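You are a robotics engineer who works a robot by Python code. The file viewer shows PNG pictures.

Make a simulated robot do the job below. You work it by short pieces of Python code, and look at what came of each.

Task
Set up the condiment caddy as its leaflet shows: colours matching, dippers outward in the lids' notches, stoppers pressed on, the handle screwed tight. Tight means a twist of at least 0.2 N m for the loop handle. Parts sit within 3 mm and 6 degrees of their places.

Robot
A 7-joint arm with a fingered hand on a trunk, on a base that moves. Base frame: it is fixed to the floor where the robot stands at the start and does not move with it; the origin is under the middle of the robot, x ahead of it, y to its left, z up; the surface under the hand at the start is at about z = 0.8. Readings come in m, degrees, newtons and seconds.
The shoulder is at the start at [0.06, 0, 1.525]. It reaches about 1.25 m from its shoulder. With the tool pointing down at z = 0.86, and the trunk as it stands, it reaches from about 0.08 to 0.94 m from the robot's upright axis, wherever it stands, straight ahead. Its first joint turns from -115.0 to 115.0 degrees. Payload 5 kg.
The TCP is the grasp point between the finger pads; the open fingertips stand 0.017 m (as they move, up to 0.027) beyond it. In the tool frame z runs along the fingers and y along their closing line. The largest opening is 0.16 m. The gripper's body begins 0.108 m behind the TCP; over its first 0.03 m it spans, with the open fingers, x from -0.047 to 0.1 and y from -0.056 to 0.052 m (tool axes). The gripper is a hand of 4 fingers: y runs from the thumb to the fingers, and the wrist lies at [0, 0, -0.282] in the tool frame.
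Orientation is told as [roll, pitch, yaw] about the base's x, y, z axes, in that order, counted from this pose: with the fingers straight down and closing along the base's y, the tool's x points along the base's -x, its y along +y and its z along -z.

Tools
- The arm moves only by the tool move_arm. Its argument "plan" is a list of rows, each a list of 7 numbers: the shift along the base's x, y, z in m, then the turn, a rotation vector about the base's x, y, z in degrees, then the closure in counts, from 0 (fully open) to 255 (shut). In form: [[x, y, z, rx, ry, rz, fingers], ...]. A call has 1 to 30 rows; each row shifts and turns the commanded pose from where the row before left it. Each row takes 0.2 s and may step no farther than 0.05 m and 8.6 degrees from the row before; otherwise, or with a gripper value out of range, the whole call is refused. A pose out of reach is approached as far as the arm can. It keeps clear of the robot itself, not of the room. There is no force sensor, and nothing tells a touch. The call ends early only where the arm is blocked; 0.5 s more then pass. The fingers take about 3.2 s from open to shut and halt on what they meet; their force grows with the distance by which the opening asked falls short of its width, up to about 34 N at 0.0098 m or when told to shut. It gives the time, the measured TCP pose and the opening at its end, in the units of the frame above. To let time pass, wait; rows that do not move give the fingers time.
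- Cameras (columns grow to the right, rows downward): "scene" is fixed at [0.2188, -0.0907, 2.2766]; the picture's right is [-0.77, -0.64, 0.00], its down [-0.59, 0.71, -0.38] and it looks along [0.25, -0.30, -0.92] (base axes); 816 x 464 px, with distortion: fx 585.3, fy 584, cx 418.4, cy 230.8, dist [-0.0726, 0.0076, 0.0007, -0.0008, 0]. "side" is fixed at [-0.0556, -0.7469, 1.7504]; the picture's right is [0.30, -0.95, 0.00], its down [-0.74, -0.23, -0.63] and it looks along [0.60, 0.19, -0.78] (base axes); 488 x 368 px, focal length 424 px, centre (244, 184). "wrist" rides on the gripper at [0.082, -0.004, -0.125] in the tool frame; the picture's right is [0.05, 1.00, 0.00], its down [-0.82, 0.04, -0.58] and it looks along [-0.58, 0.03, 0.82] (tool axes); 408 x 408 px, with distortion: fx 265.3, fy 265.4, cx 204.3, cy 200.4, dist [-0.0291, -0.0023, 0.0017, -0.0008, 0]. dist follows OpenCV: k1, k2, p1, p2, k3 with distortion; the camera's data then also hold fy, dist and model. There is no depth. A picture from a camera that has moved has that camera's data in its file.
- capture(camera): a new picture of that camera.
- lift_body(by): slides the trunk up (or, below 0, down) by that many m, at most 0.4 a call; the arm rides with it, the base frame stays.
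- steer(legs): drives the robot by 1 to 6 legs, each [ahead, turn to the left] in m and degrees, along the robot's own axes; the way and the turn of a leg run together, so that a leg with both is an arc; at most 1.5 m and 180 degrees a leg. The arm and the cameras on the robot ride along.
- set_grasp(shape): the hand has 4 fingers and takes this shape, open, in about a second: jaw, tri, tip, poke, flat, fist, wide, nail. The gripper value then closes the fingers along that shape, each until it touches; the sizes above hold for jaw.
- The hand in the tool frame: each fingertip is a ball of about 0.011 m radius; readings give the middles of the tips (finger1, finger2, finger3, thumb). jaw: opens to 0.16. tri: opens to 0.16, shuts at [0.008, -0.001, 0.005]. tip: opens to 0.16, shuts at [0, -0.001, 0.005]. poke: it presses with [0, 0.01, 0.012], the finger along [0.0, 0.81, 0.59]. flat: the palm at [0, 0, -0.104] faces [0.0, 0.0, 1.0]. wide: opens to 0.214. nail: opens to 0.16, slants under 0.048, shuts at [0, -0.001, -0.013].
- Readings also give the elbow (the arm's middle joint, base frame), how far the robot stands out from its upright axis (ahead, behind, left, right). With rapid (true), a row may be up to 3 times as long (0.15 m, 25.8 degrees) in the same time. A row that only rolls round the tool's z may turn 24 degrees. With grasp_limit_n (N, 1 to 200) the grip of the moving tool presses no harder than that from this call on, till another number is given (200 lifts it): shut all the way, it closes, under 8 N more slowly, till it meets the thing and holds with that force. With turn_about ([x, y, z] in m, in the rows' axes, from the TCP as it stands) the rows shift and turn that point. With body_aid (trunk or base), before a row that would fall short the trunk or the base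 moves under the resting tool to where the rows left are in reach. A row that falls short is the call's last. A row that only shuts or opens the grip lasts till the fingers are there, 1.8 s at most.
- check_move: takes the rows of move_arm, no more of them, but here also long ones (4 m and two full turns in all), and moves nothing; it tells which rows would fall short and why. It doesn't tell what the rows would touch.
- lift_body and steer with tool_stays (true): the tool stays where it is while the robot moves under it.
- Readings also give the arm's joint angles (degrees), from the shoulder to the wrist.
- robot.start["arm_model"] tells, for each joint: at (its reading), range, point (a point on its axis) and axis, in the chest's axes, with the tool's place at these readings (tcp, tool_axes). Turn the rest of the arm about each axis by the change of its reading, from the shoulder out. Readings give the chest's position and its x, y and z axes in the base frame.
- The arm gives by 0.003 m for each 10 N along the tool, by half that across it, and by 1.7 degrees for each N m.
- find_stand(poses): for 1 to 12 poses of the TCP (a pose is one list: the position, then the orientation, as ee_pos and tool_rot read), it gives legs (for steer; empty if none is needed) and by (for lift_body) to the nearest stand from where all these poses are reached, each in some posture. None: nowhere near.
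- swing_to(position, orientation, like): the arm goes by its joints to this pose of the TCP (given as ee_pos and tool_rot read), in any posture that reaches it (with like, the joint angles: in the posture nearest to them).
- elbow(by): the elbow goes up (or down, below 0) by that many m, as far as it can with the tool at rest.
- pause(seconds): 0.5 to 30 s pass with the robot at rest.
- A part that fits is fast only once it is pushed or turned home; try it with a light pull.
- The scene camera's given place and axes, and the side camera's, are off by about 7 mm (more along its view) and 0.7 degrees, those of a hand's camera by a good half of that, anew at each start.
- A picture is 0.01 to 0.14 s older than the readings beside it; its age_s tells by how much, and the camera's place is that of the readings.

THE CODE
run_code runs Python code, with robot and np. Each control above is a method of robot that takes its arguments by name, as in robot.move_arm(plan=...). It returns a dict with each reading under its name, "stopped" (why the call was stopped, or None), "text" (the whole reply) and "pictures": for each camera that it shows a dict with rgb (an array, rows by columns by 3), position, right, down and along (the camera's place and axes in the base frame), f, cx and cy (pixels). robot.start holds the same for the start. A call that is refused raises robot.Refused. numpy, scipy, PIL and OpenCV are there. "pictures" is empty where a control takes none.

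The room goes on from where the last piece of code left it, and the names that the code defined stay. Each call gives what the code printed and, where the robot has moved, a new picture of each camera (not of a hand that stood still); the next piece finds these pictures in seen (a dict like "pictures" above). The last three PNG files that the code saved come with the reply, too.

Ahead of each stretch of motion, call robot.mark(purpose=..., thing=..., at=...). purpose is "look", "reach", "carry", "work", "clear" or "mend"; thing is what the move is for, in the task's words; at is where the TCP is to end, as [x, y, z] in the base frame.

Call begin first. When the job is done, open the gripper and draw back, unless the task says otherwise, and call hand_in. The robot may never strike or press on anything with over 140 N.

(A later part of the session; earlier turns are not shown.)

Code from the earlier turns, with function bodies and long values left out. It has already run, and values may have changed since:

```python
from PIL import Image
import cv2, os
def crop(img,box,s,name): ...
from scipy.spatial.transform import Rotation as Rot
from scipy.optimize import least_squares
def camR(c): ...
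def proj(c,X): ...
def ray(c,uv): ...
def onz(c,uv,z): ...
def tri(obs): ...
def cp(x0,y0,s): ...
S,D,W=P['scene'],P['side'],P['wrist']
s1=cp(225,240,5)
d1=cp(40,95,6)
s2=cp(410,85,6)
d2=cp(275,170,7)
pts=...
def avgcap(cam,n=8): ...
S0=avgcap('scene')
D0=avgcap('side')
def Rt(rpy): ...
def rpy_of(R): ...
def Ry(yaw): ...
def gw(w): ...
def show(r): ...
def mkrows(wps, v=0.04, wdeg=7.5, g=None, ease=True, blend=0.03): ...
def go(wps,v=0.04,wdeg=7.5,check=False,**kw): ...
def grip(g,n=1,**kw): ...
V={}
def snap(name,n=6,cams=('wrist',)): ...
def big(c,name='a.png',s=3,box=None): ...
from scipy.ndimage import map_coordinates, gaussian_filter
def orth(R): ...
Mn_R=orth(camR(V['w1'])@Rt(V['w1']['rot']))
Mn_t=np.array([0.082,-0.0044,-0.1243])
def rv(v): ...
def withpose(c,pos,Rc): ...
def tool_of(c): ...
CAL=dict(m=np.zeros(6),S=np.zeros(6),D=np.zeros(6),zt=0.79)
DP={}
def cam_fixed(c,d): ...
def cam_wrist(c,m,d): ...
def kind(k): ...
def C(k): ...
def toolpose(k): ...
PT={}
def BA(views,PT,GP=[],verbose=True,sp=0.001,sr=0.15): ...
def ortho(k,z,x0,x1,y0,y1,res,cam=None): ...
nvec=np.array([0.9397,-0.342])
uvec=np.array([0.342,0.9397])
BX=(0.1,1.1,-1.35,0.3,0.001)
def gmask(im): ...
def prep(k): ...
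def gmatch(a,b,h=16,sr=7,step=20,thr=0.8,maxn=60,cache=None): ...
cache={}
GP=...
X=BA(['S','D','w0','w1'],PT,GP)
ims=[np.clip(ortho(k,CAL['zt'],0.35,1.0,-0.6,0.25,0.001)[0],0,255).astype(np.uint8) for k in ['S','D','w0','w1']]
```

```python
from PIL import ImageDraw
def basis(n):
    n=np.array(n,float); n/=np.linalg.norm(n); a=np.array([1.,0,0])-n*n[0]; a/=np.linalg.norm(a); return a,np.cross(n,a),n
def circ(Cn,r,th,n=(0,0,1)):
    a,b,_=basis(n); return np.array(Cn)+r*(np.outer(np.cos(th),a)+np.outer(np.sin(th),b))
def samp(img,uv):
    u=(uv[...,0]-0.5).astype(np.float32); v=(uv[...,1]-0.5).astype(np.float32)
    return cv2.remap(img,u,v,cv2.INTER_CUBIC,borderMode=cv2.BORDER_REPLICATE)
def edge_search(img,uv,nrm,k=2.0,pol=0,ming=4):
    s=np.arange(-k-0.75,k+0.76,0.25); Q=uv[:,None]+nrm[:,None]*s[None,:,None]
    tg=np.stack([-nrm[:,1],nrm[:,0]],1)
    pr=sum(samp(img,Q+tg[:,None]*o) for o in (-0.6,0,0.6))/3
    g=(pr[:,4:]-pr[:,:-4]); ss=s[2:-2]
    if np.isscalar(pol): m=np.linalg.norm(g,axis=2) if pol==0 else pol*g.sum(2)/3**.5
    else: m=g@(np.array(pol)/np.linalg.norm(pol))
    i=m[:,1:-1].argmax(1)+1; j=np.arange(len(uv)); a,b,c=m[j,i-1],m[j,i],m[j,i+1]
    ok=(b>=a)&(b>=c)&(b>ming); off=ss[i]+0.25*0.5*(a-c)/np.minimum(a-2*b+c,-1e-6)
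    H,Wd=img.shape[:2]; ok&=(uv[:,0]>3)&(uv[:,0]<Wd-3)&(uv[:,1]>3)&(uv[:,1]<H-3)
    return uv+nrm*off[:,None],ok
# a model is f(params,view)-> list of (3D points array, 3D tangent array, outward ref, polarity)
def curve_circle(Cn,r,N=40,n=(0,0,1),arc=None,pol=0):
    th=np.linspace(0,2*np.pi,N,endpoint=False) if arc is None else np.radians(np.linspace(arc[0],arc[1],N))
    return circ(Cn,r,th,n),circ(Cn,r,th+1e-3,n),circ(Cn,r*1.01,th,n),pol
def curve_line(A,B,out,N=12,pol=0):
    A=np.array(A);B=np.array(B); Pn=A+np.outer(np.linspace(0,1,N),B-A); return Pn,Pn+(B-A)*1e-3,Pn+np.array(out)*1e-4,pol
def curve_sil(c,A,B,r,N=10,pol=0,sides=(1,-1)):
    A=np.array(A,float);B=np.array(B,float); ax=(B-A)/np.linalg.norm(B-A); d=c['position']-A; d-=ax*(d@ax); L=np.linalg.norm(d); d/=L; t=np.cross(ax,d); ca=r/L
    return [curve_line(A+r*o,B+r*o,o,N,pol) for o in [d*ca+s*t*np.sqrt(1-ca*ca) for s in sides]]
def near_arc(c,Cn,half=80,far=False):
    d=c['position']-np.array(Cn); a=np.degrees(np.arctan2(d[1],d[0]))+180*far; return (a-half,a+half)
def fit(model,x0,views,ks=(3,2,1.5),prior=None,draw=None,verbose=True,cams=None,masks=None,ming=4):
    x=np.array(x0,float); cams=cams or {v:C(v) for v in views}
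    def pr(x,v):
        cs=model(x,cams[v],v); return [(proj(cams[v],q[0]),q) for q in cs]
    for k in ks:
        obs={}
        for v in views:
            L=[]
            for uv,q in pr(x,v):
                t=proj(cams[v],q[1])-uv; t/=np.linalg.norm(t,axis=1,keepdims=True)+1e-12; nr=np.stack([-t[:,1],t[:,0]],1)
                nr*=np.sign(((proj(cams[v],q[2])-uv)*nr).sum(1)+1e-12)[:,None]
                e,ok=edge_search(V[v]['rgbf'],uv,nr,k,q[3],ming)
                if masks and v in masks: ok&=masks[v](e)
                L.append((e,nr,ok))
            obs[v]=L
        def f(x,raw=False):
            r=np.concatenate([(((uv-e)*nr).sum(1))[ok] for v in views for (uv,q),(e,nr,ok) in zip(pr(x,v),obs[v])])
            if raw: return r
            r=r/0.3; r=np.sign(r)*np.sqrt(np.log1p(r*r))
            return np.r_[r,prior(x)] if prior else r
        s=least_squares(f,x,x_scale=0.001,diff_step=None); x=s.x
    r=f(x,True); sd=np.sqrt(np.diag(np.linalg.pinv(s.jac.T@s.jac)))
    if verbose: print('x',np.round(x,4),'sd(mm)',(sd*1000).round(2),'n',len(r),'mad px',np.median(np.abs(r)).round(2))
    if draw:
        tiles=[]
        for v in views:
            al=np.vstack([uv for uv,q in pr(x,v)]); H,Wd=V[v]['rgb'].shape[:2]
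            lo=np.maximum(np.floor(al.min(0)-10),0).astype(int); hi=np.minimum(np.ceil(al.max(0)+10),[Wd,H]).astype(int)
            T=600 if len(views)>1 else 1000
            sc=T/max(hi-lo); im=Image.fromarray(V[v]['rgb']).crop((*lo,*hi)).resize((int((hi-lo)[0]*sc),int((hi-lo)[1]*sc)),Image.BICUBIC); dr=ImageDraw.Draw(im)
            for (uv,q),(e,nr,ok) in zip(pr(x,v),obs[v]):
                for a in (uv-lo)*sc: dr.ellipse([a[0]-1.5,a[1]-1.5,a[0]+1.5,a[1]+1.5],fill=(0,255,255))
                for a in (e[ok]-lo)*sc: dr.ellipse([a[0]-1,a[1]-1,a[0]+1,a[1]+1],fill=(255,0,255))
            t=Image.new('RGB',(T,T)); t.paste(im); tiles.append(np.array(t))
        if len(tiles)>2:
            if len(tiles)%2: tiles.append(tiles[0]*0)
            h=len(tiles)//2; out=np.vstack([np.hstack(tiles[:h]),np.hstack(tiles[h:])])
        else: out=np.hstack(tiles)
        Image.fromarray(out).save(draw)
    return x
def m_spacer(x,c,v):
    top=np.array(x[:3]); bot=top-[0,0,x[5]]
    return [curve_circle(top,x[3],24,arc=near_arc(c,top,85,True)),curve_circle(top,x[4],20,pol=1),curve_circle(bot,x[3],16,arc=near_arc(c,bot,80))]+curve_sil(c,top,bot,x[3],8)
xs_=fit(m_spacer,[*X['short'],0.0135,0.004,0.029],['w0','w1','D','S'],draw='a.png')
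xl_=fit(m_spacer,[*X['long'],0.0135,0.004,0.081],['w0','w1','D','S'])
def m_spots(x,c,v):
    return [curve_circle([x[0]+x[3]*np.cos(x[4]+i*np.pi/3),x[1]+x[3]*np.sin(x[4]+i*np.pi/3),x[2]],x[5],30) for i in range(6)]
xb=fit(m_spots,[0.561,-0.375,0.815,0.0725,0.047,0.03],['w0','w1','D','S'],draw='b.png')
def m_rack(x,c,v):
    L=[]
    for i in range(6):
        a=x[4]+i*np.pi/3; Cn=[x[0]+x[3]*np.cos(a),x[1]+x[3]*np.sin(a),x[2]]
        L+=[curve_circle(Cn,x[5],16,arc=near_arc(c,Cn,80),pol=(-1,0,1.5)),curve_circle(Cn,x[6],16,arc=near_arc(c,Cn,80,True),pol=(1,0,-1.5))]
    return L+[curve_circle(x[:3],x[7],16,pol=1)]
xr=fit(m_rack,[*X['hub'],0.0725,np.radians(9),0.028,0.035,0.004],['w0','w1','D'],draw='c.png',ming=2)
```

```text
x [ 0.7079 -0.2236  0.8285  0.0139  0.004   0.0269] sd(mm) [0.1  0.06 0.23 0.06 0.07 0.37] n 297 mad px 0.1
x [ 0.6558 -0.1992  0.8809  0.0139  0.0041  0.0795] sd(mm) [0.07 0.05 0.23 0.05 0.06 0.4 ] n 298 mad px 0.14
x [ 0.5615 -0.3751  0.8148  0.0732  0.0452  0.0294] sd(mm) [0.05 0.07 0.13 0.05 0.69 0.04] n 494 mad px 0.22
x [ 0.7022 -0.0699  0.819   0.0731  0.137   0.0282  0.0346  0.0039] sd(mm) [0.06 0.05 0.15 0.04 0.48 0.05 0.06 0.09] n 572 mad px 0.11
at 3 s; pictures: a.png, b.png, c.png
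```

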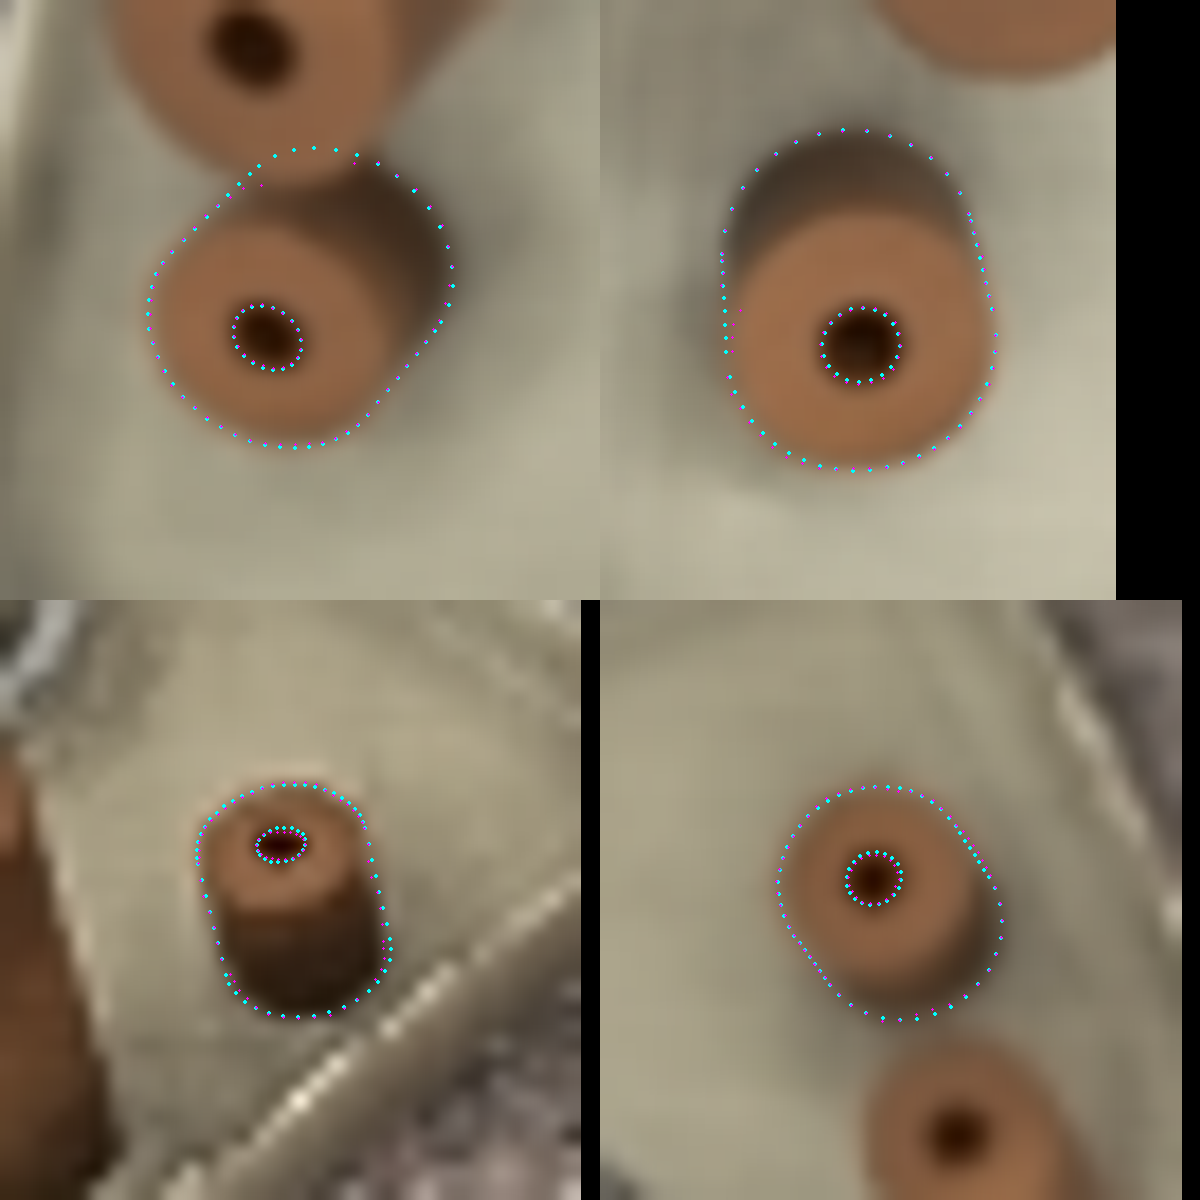

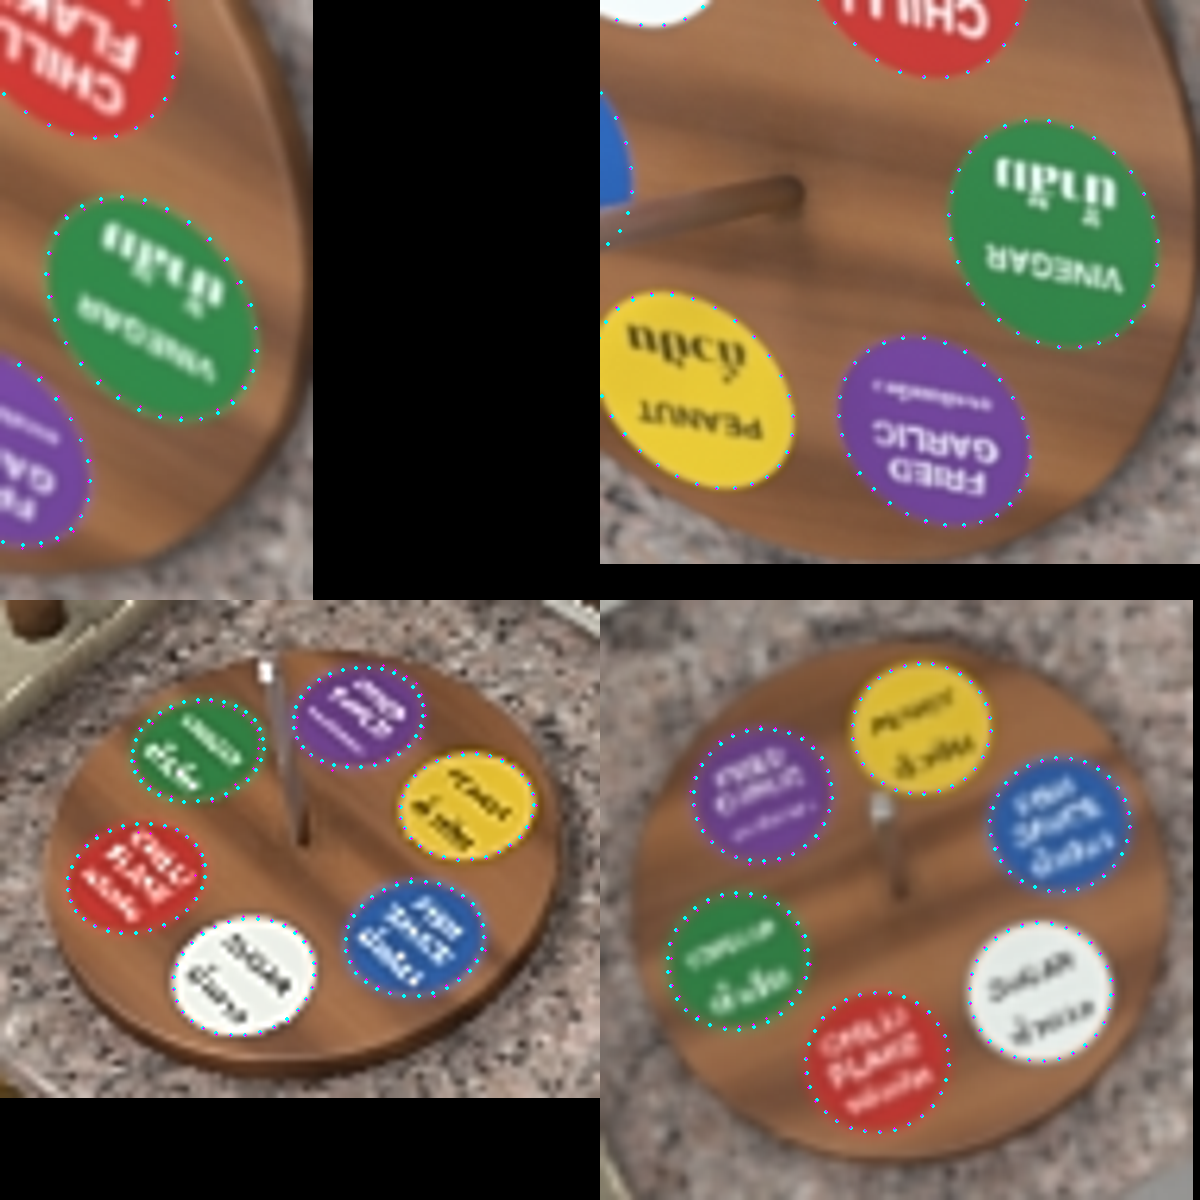

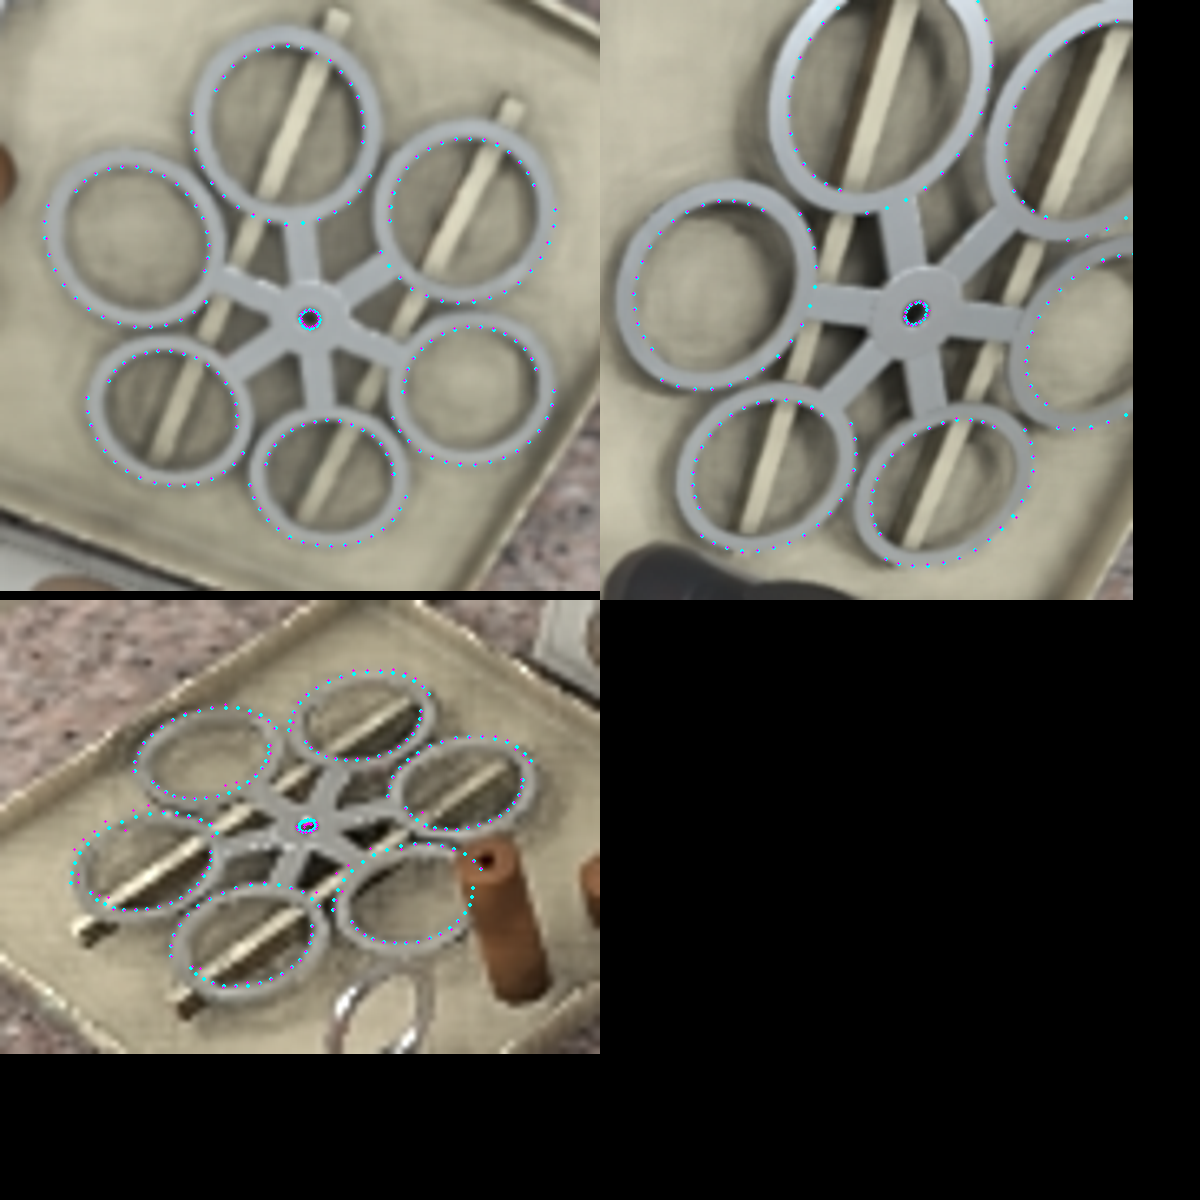

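```python
def nu(p): p=np.array(p); return np.array([p[...,:2]@nvec,p[...,:2]@uvec]).T
def xy(n,u,z): return np.r_[n*nvec+u*uvec,z]
def m_rod(x,c,v): return curve_sil(c,[x[0],x[1],0.825],[x[0],x[1],0.92],x[2],24)
fit(m_rod,[0.5615,-0.3751,0.0035],['w1','D','S'],ks=(1.5,1.2,1),draw='a.png',ming=2)
def m_wall(x,c,v):
    return [curve_line(xy(0.58,x[0],x[2]),xy(0.78,x[1],x[2]),np.r_[-uvec,0],30)]
print(nu(xs_[:3]),nu(xl_[:3]),nu(xr[:3]),nu(xb[:3]))
fit(m_wall,[-0.005,-0.005,0.818],['w0','w1','S'],ks=(2,1.5,1),draw='b.png')
for n,o in {'t1':[('S',s1(398,172)),('D',d1(830,283))],'t2':[('S',s1(636,635)),('D',d1(415,612))],'t3':[('S',s1(98,922)),('D',d1(43,322))],
 'g1':[('S',s2(68,355)),('D',d2(475,45))],'g2':[('S',s2(395,830)),('D',d2(68,530))],'g3':[('S',s2(882,558)),('D',d2(745,985))]}.items():
    p=tri([(C(v),uv) for v,uv in o])[0]; print(n,p,nu(p))
```

```text
x [ 0.5616 -0.375   0.0039] sd(mm) [0.05 0.14 0.05] n 120 mad px 0.19
[0.7417 0.0319] [0.6844 0.0371] [0.6837 0.1745] [ 0.656  -0.1604]
x [-0.0004 -0.0078  0.8202] sd(mm) [0.14 0.12 0.42] n 85 mad px 0.15
t1 [ 0.7628 -0.2809  0.82  ] [ 0.8129 -0.0031]
t2 [ 0.5084 -0.1785  0.8183] [0.5388 0.0062]
t3 [0.6181 0.0893 0.8206] [0.5503 0.2953]
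g1 [ 0.7727 -0.7847  0.8185] [ 0.9945 -0.4731]
g2 [ 0.5002 -0.68    0.8193] [ 0.7026 -0.4679]
g3 [ 0.4022 -0.9335  0.8179] [ 0.6972 -0.7396]
at 3 s; pictures: a.png, b.png
```

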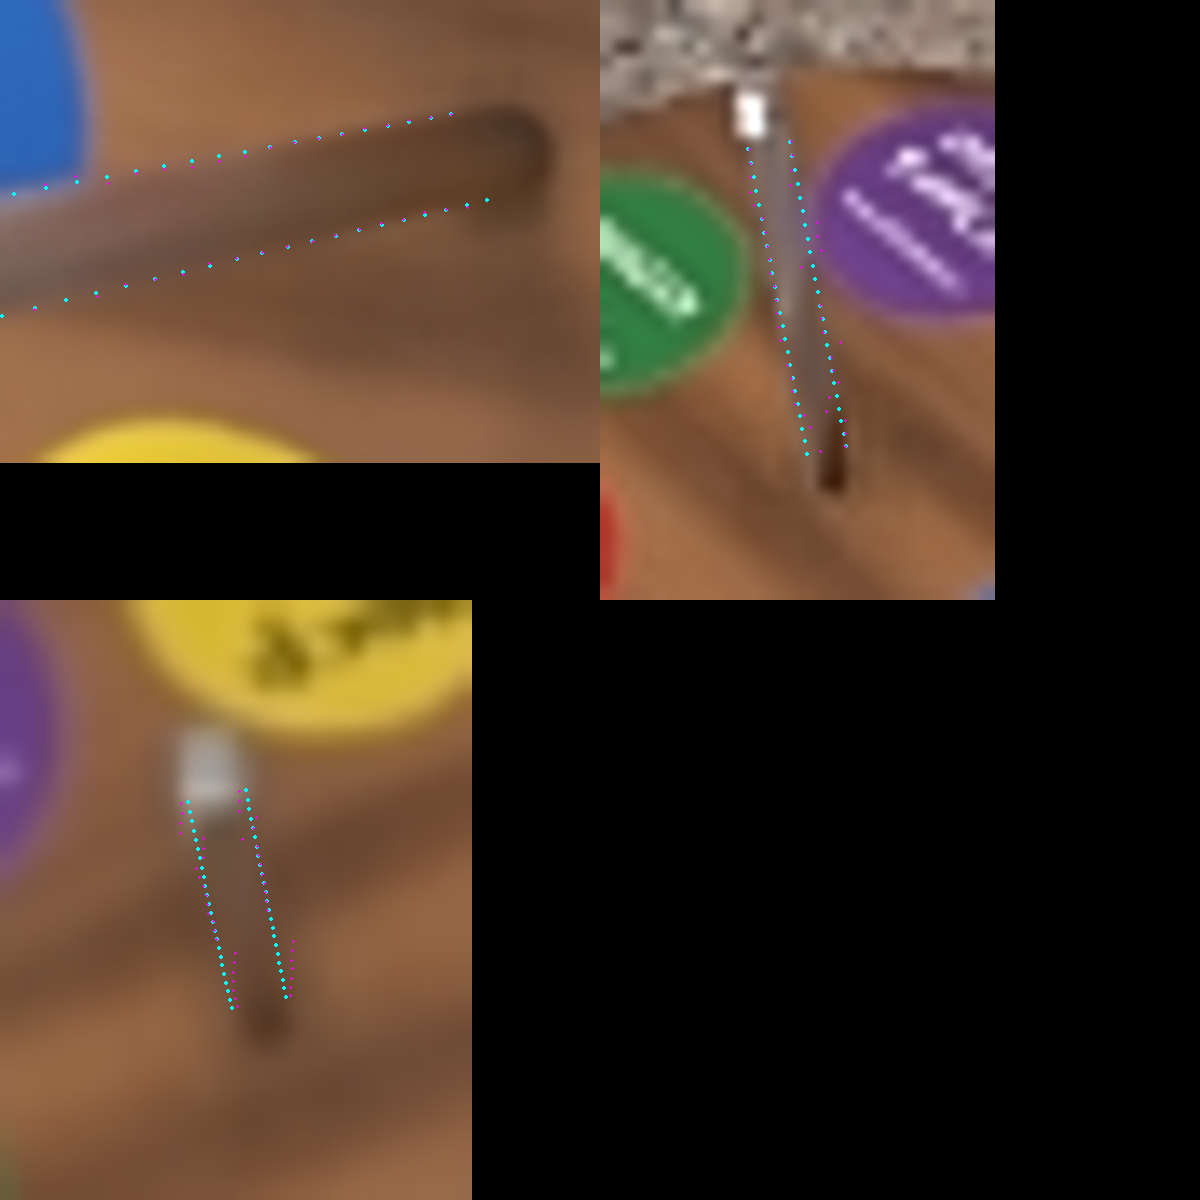

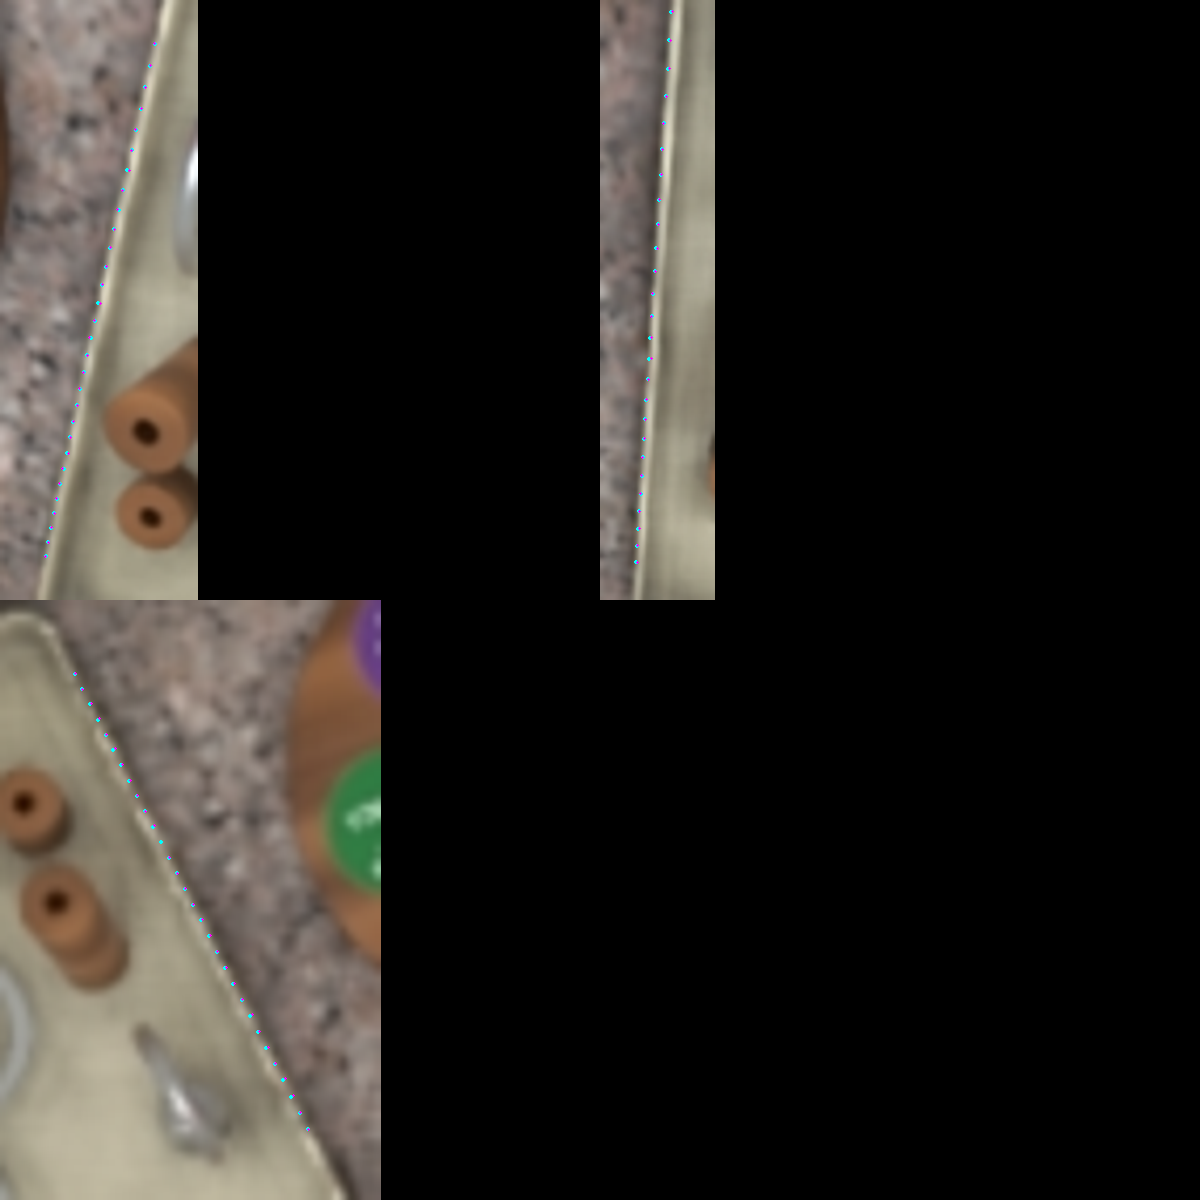

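```python
go([([0.706,-0.2245,0.925],Ry(25),gw(0.04)),([0.7079,-0.2236,0.87],None,None)],v=[0.035,0.03])
c=snap('w2',cams=('wrist','side')); big(c); big(V['w2_side'],'b.png',6,(80,60,220,200))
```

```text
t 5.7 stop None pos [0.708, -0.2255, 0.8692] rot [0.2, 0.0, 24.7] w 0.0402 | cmd [ 0.7079 -0.2236  0.87  ] [ 0.  0. 25.]
  tips [[0.0296, 0.1241, -0.0149], [0.0007, 0.0302, 0.0058], [-0.0303, 0.1241, -0.015], [0.0001, -0.0329, 0.0038]] J [15.1, 79.5, -5.7, 82.2, 17.8, 19.3, -147.9] elb [0.5396, -0.1338, 1.5725]
at 6 s; pictures: scene, wrist, side, a.png, b.png
```

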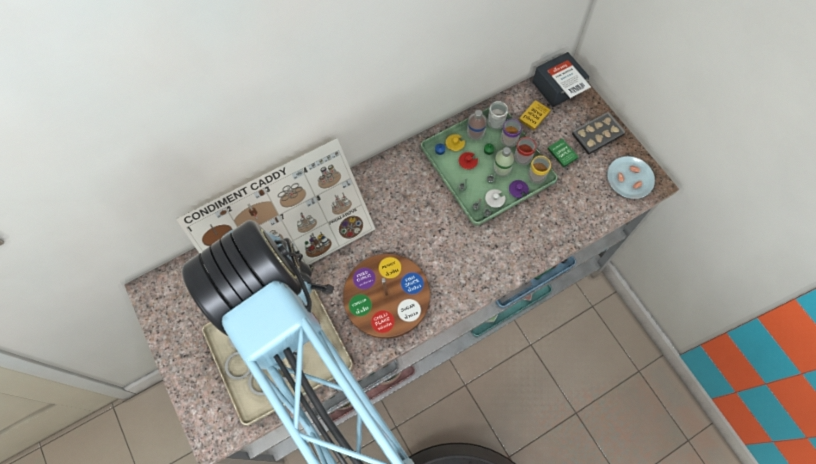

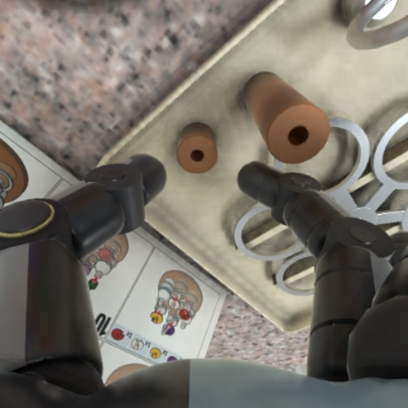

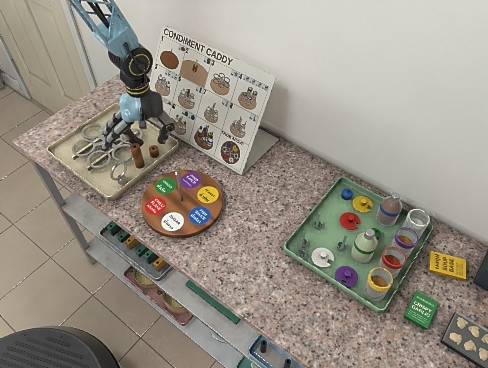

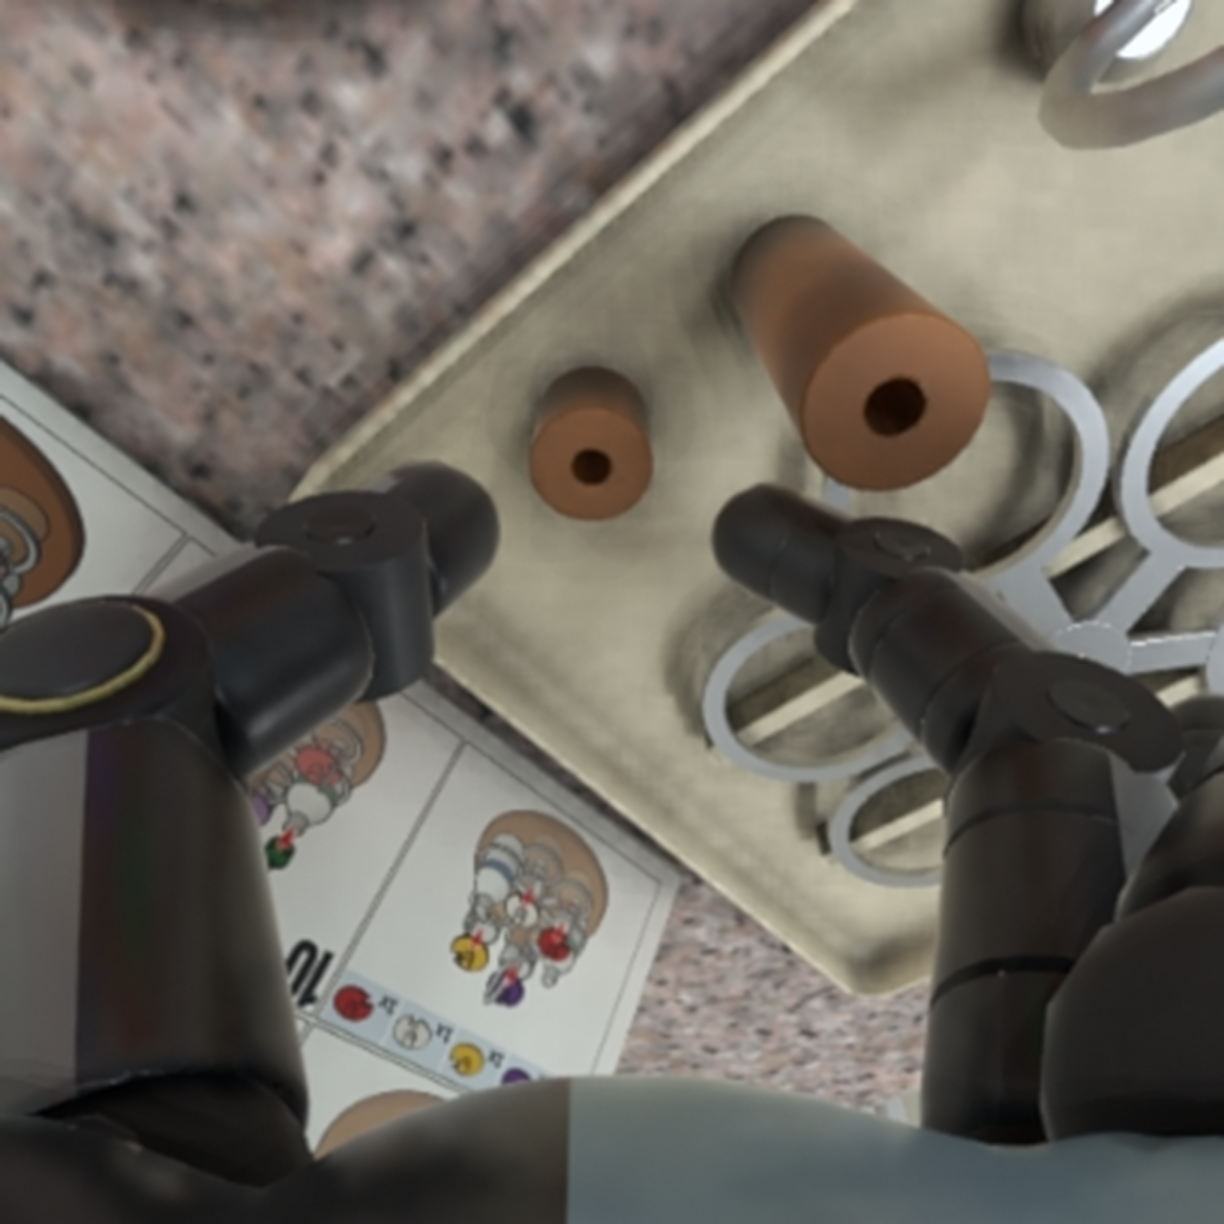

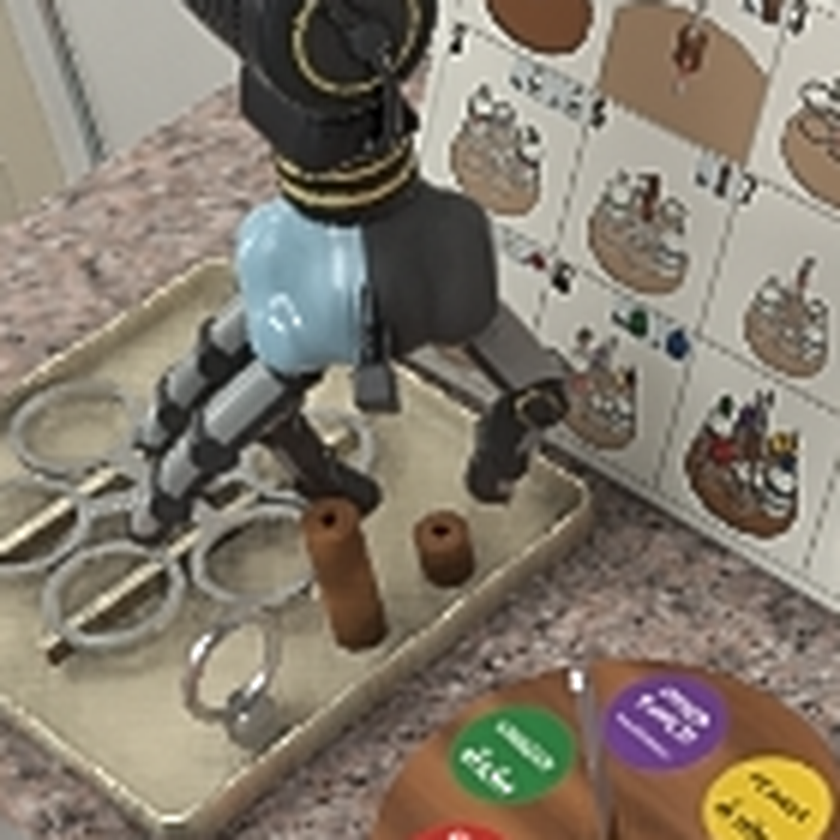

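```python
for k,uv in dict(short=(591.5,466),long=(894,406)).items(): PT[k].append(('w2',np.array(uv)/3))
X=BA(['S','D','w0','w1','w2'],PT,GP,verbose=False)
cache={}
prs=[('D','S'),('w0','S'),('w0','D'),('w1','S'),('w1','D'),('w1','w0'),('w2','w1'),('w2','S'),('w2','w0'),('w2','D')]
GP=[g for g in [gmatch(a,b,cache=cache,step=(20 if a in('D','w0') else 12),maxn=(150 if a=='D' else 40)) for a,b in prs] if g]
X=BA(['S','D','w0','w1','w2'],PT,GP)
xs_=fit(m_spacer,[*X['short'],0.0139,0.004,0.027],['w0','w1','w2','D','S'])
xl_=fit(m_spacer,[*X['long'],0.0139,0.004,0.08],['w0','w1','w2','D','S'])
def toolcam(k): return withpose(V[k],Mn_t+CAL['m'][:3],Mn_R@rv(CAL['m'][3:]).T)
def curve_sphere(c,Cn,r,a0,a1,N=24,pol=1):
    Cn=np.array(Cn); d=c['position']-Cn; L=np.linalg.norm(d); d/=L
    e1=c['right']-d*(c['right']@d); e1/=np.linalg.norm(e1); e2=np.cross(e1,d); e2*=np.sign(e2@c['down'])
    th=np.radians(np.linspace(a0,a1,N)); rr=r*np.sqrt(1-(r/L)**2); O=Cn+d*r*r/L
    F=lambda th,rr:O+rr*(np.outer(np.cos(th),e1)+np.outer(np.sin(th),e2))
    return F(th,rr),F(th+1e-3,rr),F(th,rr*1.01),pol
tp=V['w2']['tips']
def m_tips(x,c,v): return [curve_sphere(c,tp[1]+x[:3],x[3],130,280),curve_sphere(c,tp[3]+x[:3],x[4],-80,45)]
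fit(m_tips,[0,0,0,0.011,0.011],['w2'],ks=(6,3,2),cams={'w2':toolcam('w2')},draw='a.png',prior=lambda x:[(x[3]-0.011)/0.002,(x[4]-0.011)/0.002])
```

```text
D S 343 0.9 [-0.  0.] [0.1 0.1]
w0 S 19 0.94 [0. 0.] [0.1 0.2]
w0 D 109 0.92 [0. 0.] [0.2 0.1]
w1 S 46 0.94 [-0.1 -0. ] [0.4 0.3]
w1 D 20 0.89 [-0.1  0.1] [0.2 0.1]
w1 w0 52 0.93 [0.  0.1] [0.6 0.4]
w2 w1 65 0.91 [-0.1  0.4] [1.6 1.5]
w2 S 29 0.93 [-0.2 -0.2] [0.4 0.3]
w2 w0 124 0.94 [2.  1.3] [1.1 1.1]
w2 D 77 0.9 [2.1 1.4] [1.  0.8]
rms 0.5006154408044121 1.2213034811262846 458
mount [-3.88  1.97 -0.03 -0.24  0.32 -0.26] sd [1.65 1.67 3.41 0.1  0.11 0.22]
S [-2.75 -3.68 -2.1   0.1  -0.54 -1.14] D [-4.25  1.14  2.08  0.08 -0.24 -0.51] zt 0.7972 0.0039
w0 [-0.56 -0.17 -0.7   0.01  0.03 -0.05]
w1 [ 0.51 -0.13  1.09  0.06  0.04 -0.01]
w2 [ 0.16  0.34 -0.39 -0.02 -0.04  0.1 ]
x [ 0.7091 -0.2259  0.8283  0.014   0.0042  0.0268] sd(mm) [0.07 0.04 0.17 0.04 0.05 0.31] n 371 mad px 0.16
x [ 0.6569 -0.2014  0.8803  0.0139  0.0043  0.0791] sd(mm) [0.04 0.04 0.1  0.03 0.04 0.33] n 370 mad px 0.21
x [0.0014 0.0015 0.0022 0.0101 0.0123] sd(mm) [0.31 0.11 0.6  0.1  0.12] n 48 mad px 0.08
at 6 s; pictures: a.png
```

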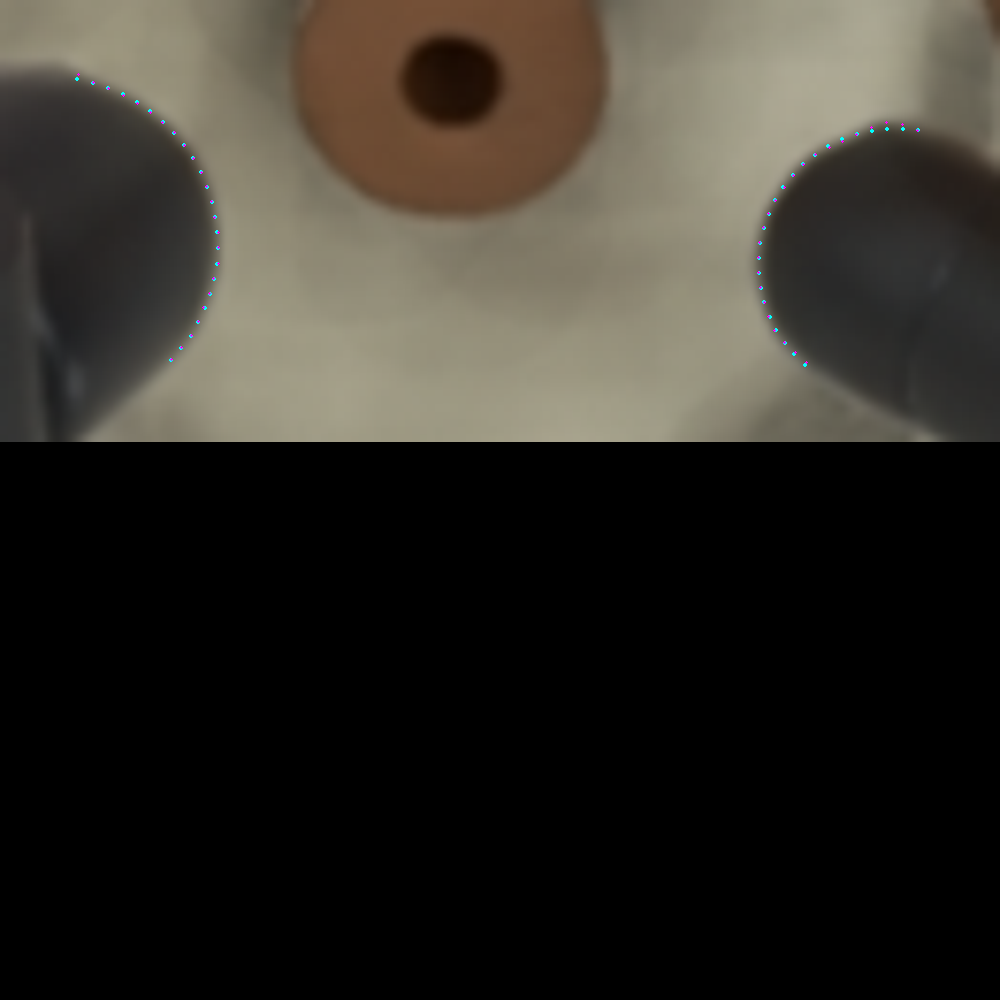

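```python
TIP={}
def tipobs(k,draw=None):
    tp=V[k]['tips'].copy(); tp[[1,3],0]=0; c=toolcam(k)
    def m(x,c,v): return [curve_sphere(c,tp[1]+[x[0],x[1],0],0.0101,130,280),curve_sphere(c,tp[3]+[x[2],x[3],0],0.0123,-80,45)]
    x=fit(m,[0,0,0,0],[k],ks=(5,3,2),cams={k:c},draw=draw)
    TIP[k]=(tp[[1,3]],proj(c,[tp[1]+[x[0],x[1],0],tp[3]+[x[2],x[3],0]]))
def BA(views,PT,GP=[],verbose=True,sp=0.001,sr=0.15):
    wv=[k for k in views if kind(k)=='w']; names=[k for k in PT if sum(v in views for v,_ in PT[k])>=2]
    X0=np.array([tri([(C(v),uv) for v,uv in PT[k] if v in views])[0] for k in names]).reshape(-1,3)
    x0=np.concatenate([CAL['m'],CAL['S'],CAL['D'],[CAL['zt']]]+[DP.get(k,np.zeros(6)) for k in wv]+[X0.ravel()])
    n0=19+6*len(wv)
    byv={v:[(i,uv) for i,k in enumerate(names) for vv,uv in PT[k] if vv==v] for v in views}
    def cams(x): return {k:(cam_wrist(V[k],x[:6],x[19+6*wv.index(k):25+6*wv.index(k)]) if kind(k)=='w' else cam_fixed(V[k],x[6:12] if kind(k)=='S' else x[12:18])) for k in views}
    rad=np.radians
    def f(x,parts=False):
        cs=cams(x); X=x[n0:].reshape(-1,3); a=[];b=[]
        for v in views:
            if byv[v]: a.append(((proj(cs[v],X[[i for i,_ in byv[v]]])-np.array([uv for _,uv in byv[v]]))/0.4).ravel())
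        for va,ua,vb,ub,sg in GP:
            if va in views and vb in views:
                b.append(((proj(cs[vb],np.atleast_2d(onz(cs[va],ua,x[18])))-ub)/sg).ravel())
        pr=[x[:3]/0.004,x[3:6]/rad(0.4),x[6:9]/0.008,x[9:12]/rad(0.7),x[12:15]/0.008,x[15:18]/rad(0.7),[(x[18]-0.797)/0.02]]
        tc=withpose(V['w0'],Mn_t+x[:3],Mn_R@rv(x[3:6]).T)
        for k,(T,uv) in TIP.items(): pr.append(((proj(tc,T)-uv)/0.7).ravel())
        for i in range(len(wv)): pr+=[x[19+6*i:22+6*i]/sp,x[22+6*i:25+6*i]/rad(sr)]
        a=np.concatenate(a) if a else np.zeros(0); b=np.concatenate(b) if b else np.zeros(0); pr=np.concatenate(pr)
        if parts: return a,b,pr
        rob=lambda e:np.sign(e)*2*np.sqrt(np.log1p((e/2)**2))
        return np.concatenate([rob(a),rob(b),pr])
    s=least_squares(f,x0,x_scale=0.001,max_nfev=15); x=s.x
    CAL.update(m=x[:6],S=x[6:12],D=x[12:18],zt=x[18])
    for i,k in enumerate(wv): DP[k]=x[19+6*i:25+6*i]
    sd=np.sqrt(np.diag(np.linalg.pinv(s.jac.T@s.jac)))
    X=dict(zip(names,x[n0:].reshape(-1,3)))
    if verbose:
        a,b,pr=f(x,True); print('mad',np.median(abs(a)).round(2) if len(a) else 0,np.median(abs(b)).round(2) if len(b) else 0,len(b)//2,'tips',pr[19:19+4*len(TIP)].round(1))
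        fm=lambda d:(np.r_[d[:3]*1000,np.degrees(d[3:])]).round(2)
        print('mount',fm(x[:6]),'sd',fm(sd[:6])); print('S',fm(x[6:12]),'D',fm(x[12:18]),'zt',x[18].round(4),sd[18].round(4))
        for k in wv: print(k,fm(DP[k]),'true-cmd',((toolpose(k)[0]-V[k]['cp'])*1000).round(1),np.degrees(Rot.from_matrix(toolpose(k)[1]@V[k]['cR'].T).as_rotvec()).round(2))
    return X
def prune(GP,t=0.7):
    out=[]
    for va,ua,vb,ub,sg in GP:
        e=np.linalg.norm(proj(C(vb),np.atleast_2d(onz(C(va),ua,CAL['zt'])))-ub,axis=1); ok=e<t
        if ok.sum()>=2: out.append((va,ua[ok],vb,ub[ok],sg))
    return out
tipobs('w2')
VW=['S','D','w0','w1','w2']
X=BA(VW,PT,GP,verbose=False); GP=prune(GP); X=BA(VW,PT,GP)
def refit_static(vs):
    global xs_,xl_
    xs_=fit(m_spacer,[*X['short'],0.0139,0.004,0.027],vs); xl_=fit(m_spacer,[*X['long'],0.0139,0.004,0.08],vs)
refit_static(VW)
p,R=toolpose('w2'); print('spacer top in tool',R.T@(xs_[:3]-p))
# finger joints, from the joint discs' side faces
tc=toolcam('w2')
def onx(c,uv,x):
    v=ray(c,uv)[0]; return c['position']+v*(x-c['position'][0])/v[0]
for n,uv,x in [('th ip',(340,527),0.016),('th mp',(60,650),0.018),('f dip',(902,543),0.013),('f pip',(1090,705),0.015)]: print(n,onx(tc,np.array(uv)/3,x))
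```

```text
x [0.0033 0.0011 0.0027 0.0017] sd(mm) [0.09 0.05 0.08 0.05] n 48 mad px 0.11
mad 0.21 0.12 438 tips [-0.3  0.7  0.1 -0.4]
mount [-6.02  0.55 -1.59 -0.26  0.35 -0.19] sd [0.68 0.46 1.05 0.1  0.11 0.21]
S [-0.92 -4.01 -1.01  0.08 -0.55 -1.2 ] D [-2.76  0.6   3.66  0.08 -0.23 -0.57] zt 0.7985 0.0017
w0 [-0.41 -0.01 -0.71  0.01  0.02 -0.06] true-cmd [-0.2  0.4 -0.8] [-0.02  0.03 -0.01]
w1 [0.84 0.44 0.84 0.05 0.01 0.06] true-cmd [ 1.1  1.9 -1.7] [ 0.25  0.26 -0.04]
w2 [-0.38 -0.37 -0.17 -0.04  0.01  0.06] true-cmd [-0.4 -1.1 -1.5] [ 0.21  0.03 -0.12]
x [ 0.7108 -0.2272  0.8302  0.014   0.0042  0.027 ] sd(mm) [0.07 0.03 0.16 0.04 0.05 0.28] n 370 mad px 0.12
x [ 0.6588 -0.2026  0.8823  0.0139  0.0043  0.0795] sd(mm) [0.03 0.04 0.1  0.03 0.04 0.28] n 372 mad px 0.17
spacer top in tool [-0.002  -0.0038  0.0383]
th ip [ 0.016  -0.0403 -0.0238]
th mp [ 0.018  -0.0622 -0.0568]
f dip [ 0.013   0.047  -0.0155]
f pip [ 0.015   0.0573 -0.0558]
at 6 s; pictures: none, as the robot has not moved
```

```python
def off(k): return toolpose(k)[0]-V[k]['cp']
tgt=xs_[:3]+[0,0,-0.003]-off('w2')
print(tgt)
go([(tgt+[0,0,0.02],Ry(27),gw(0.035)),(tgt,None,None)],v=[0.015,0.01])
c=snap('w3')
grip(255,grasp_limit_n=12)
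c=snap('w4',cams=('wrist','side'))
Image.fromarray(np.hstack([V['w3']['rgb'][100:280,110:290],V['w4']['rgb'][100:280,110:290]])).resize((1440,720),Image.LANCZOS).save('a.png')
```

```text
[ 0.7113 -0.2261  0.8287]
t 7.0 stop None pos [0.711, -0.2259, 0.8278] rot [-0.2, 0.0, 26.8] w 0.0361 | cmd [ 0.7113 -0.2261  0.8287] [ 0.  0. 27.]
  tips [[0.0297, 0.125, -0.0149], [-0.0003, 0.029, 0.0067], [-0.0304, 0.1253, -0.0157], [0.0004, -0.0298, 0.0039]] J [14.7, 84.4, -6.3, 77.3, 19.0, 19.2, -150.2] elb [0.5426, -0.1314, 1.5321]
t 8.1 stop None pos [0.7111, -0.226, 0.8283] rot [-0.3, 0.0, 26.8] w 0.0247 | cmd [ 0.7113 -0.2261  0.8287] [ 0.  0. 27.]
  tips [[0.0306, 0.1211, -0.0125], [0.0004, 0.0222, 0.0057], [-0.0306, 0.1215, -0.0117], [0.0003, -0.0245, 0.0039]] J [14.7, 84.3, -6.3, 77.4, 19.0, 19.2, -150.2] elb [0.5426, -0.1314, 1.5321]
at 8 s; pictures: scene, wrist, side, a.png
```

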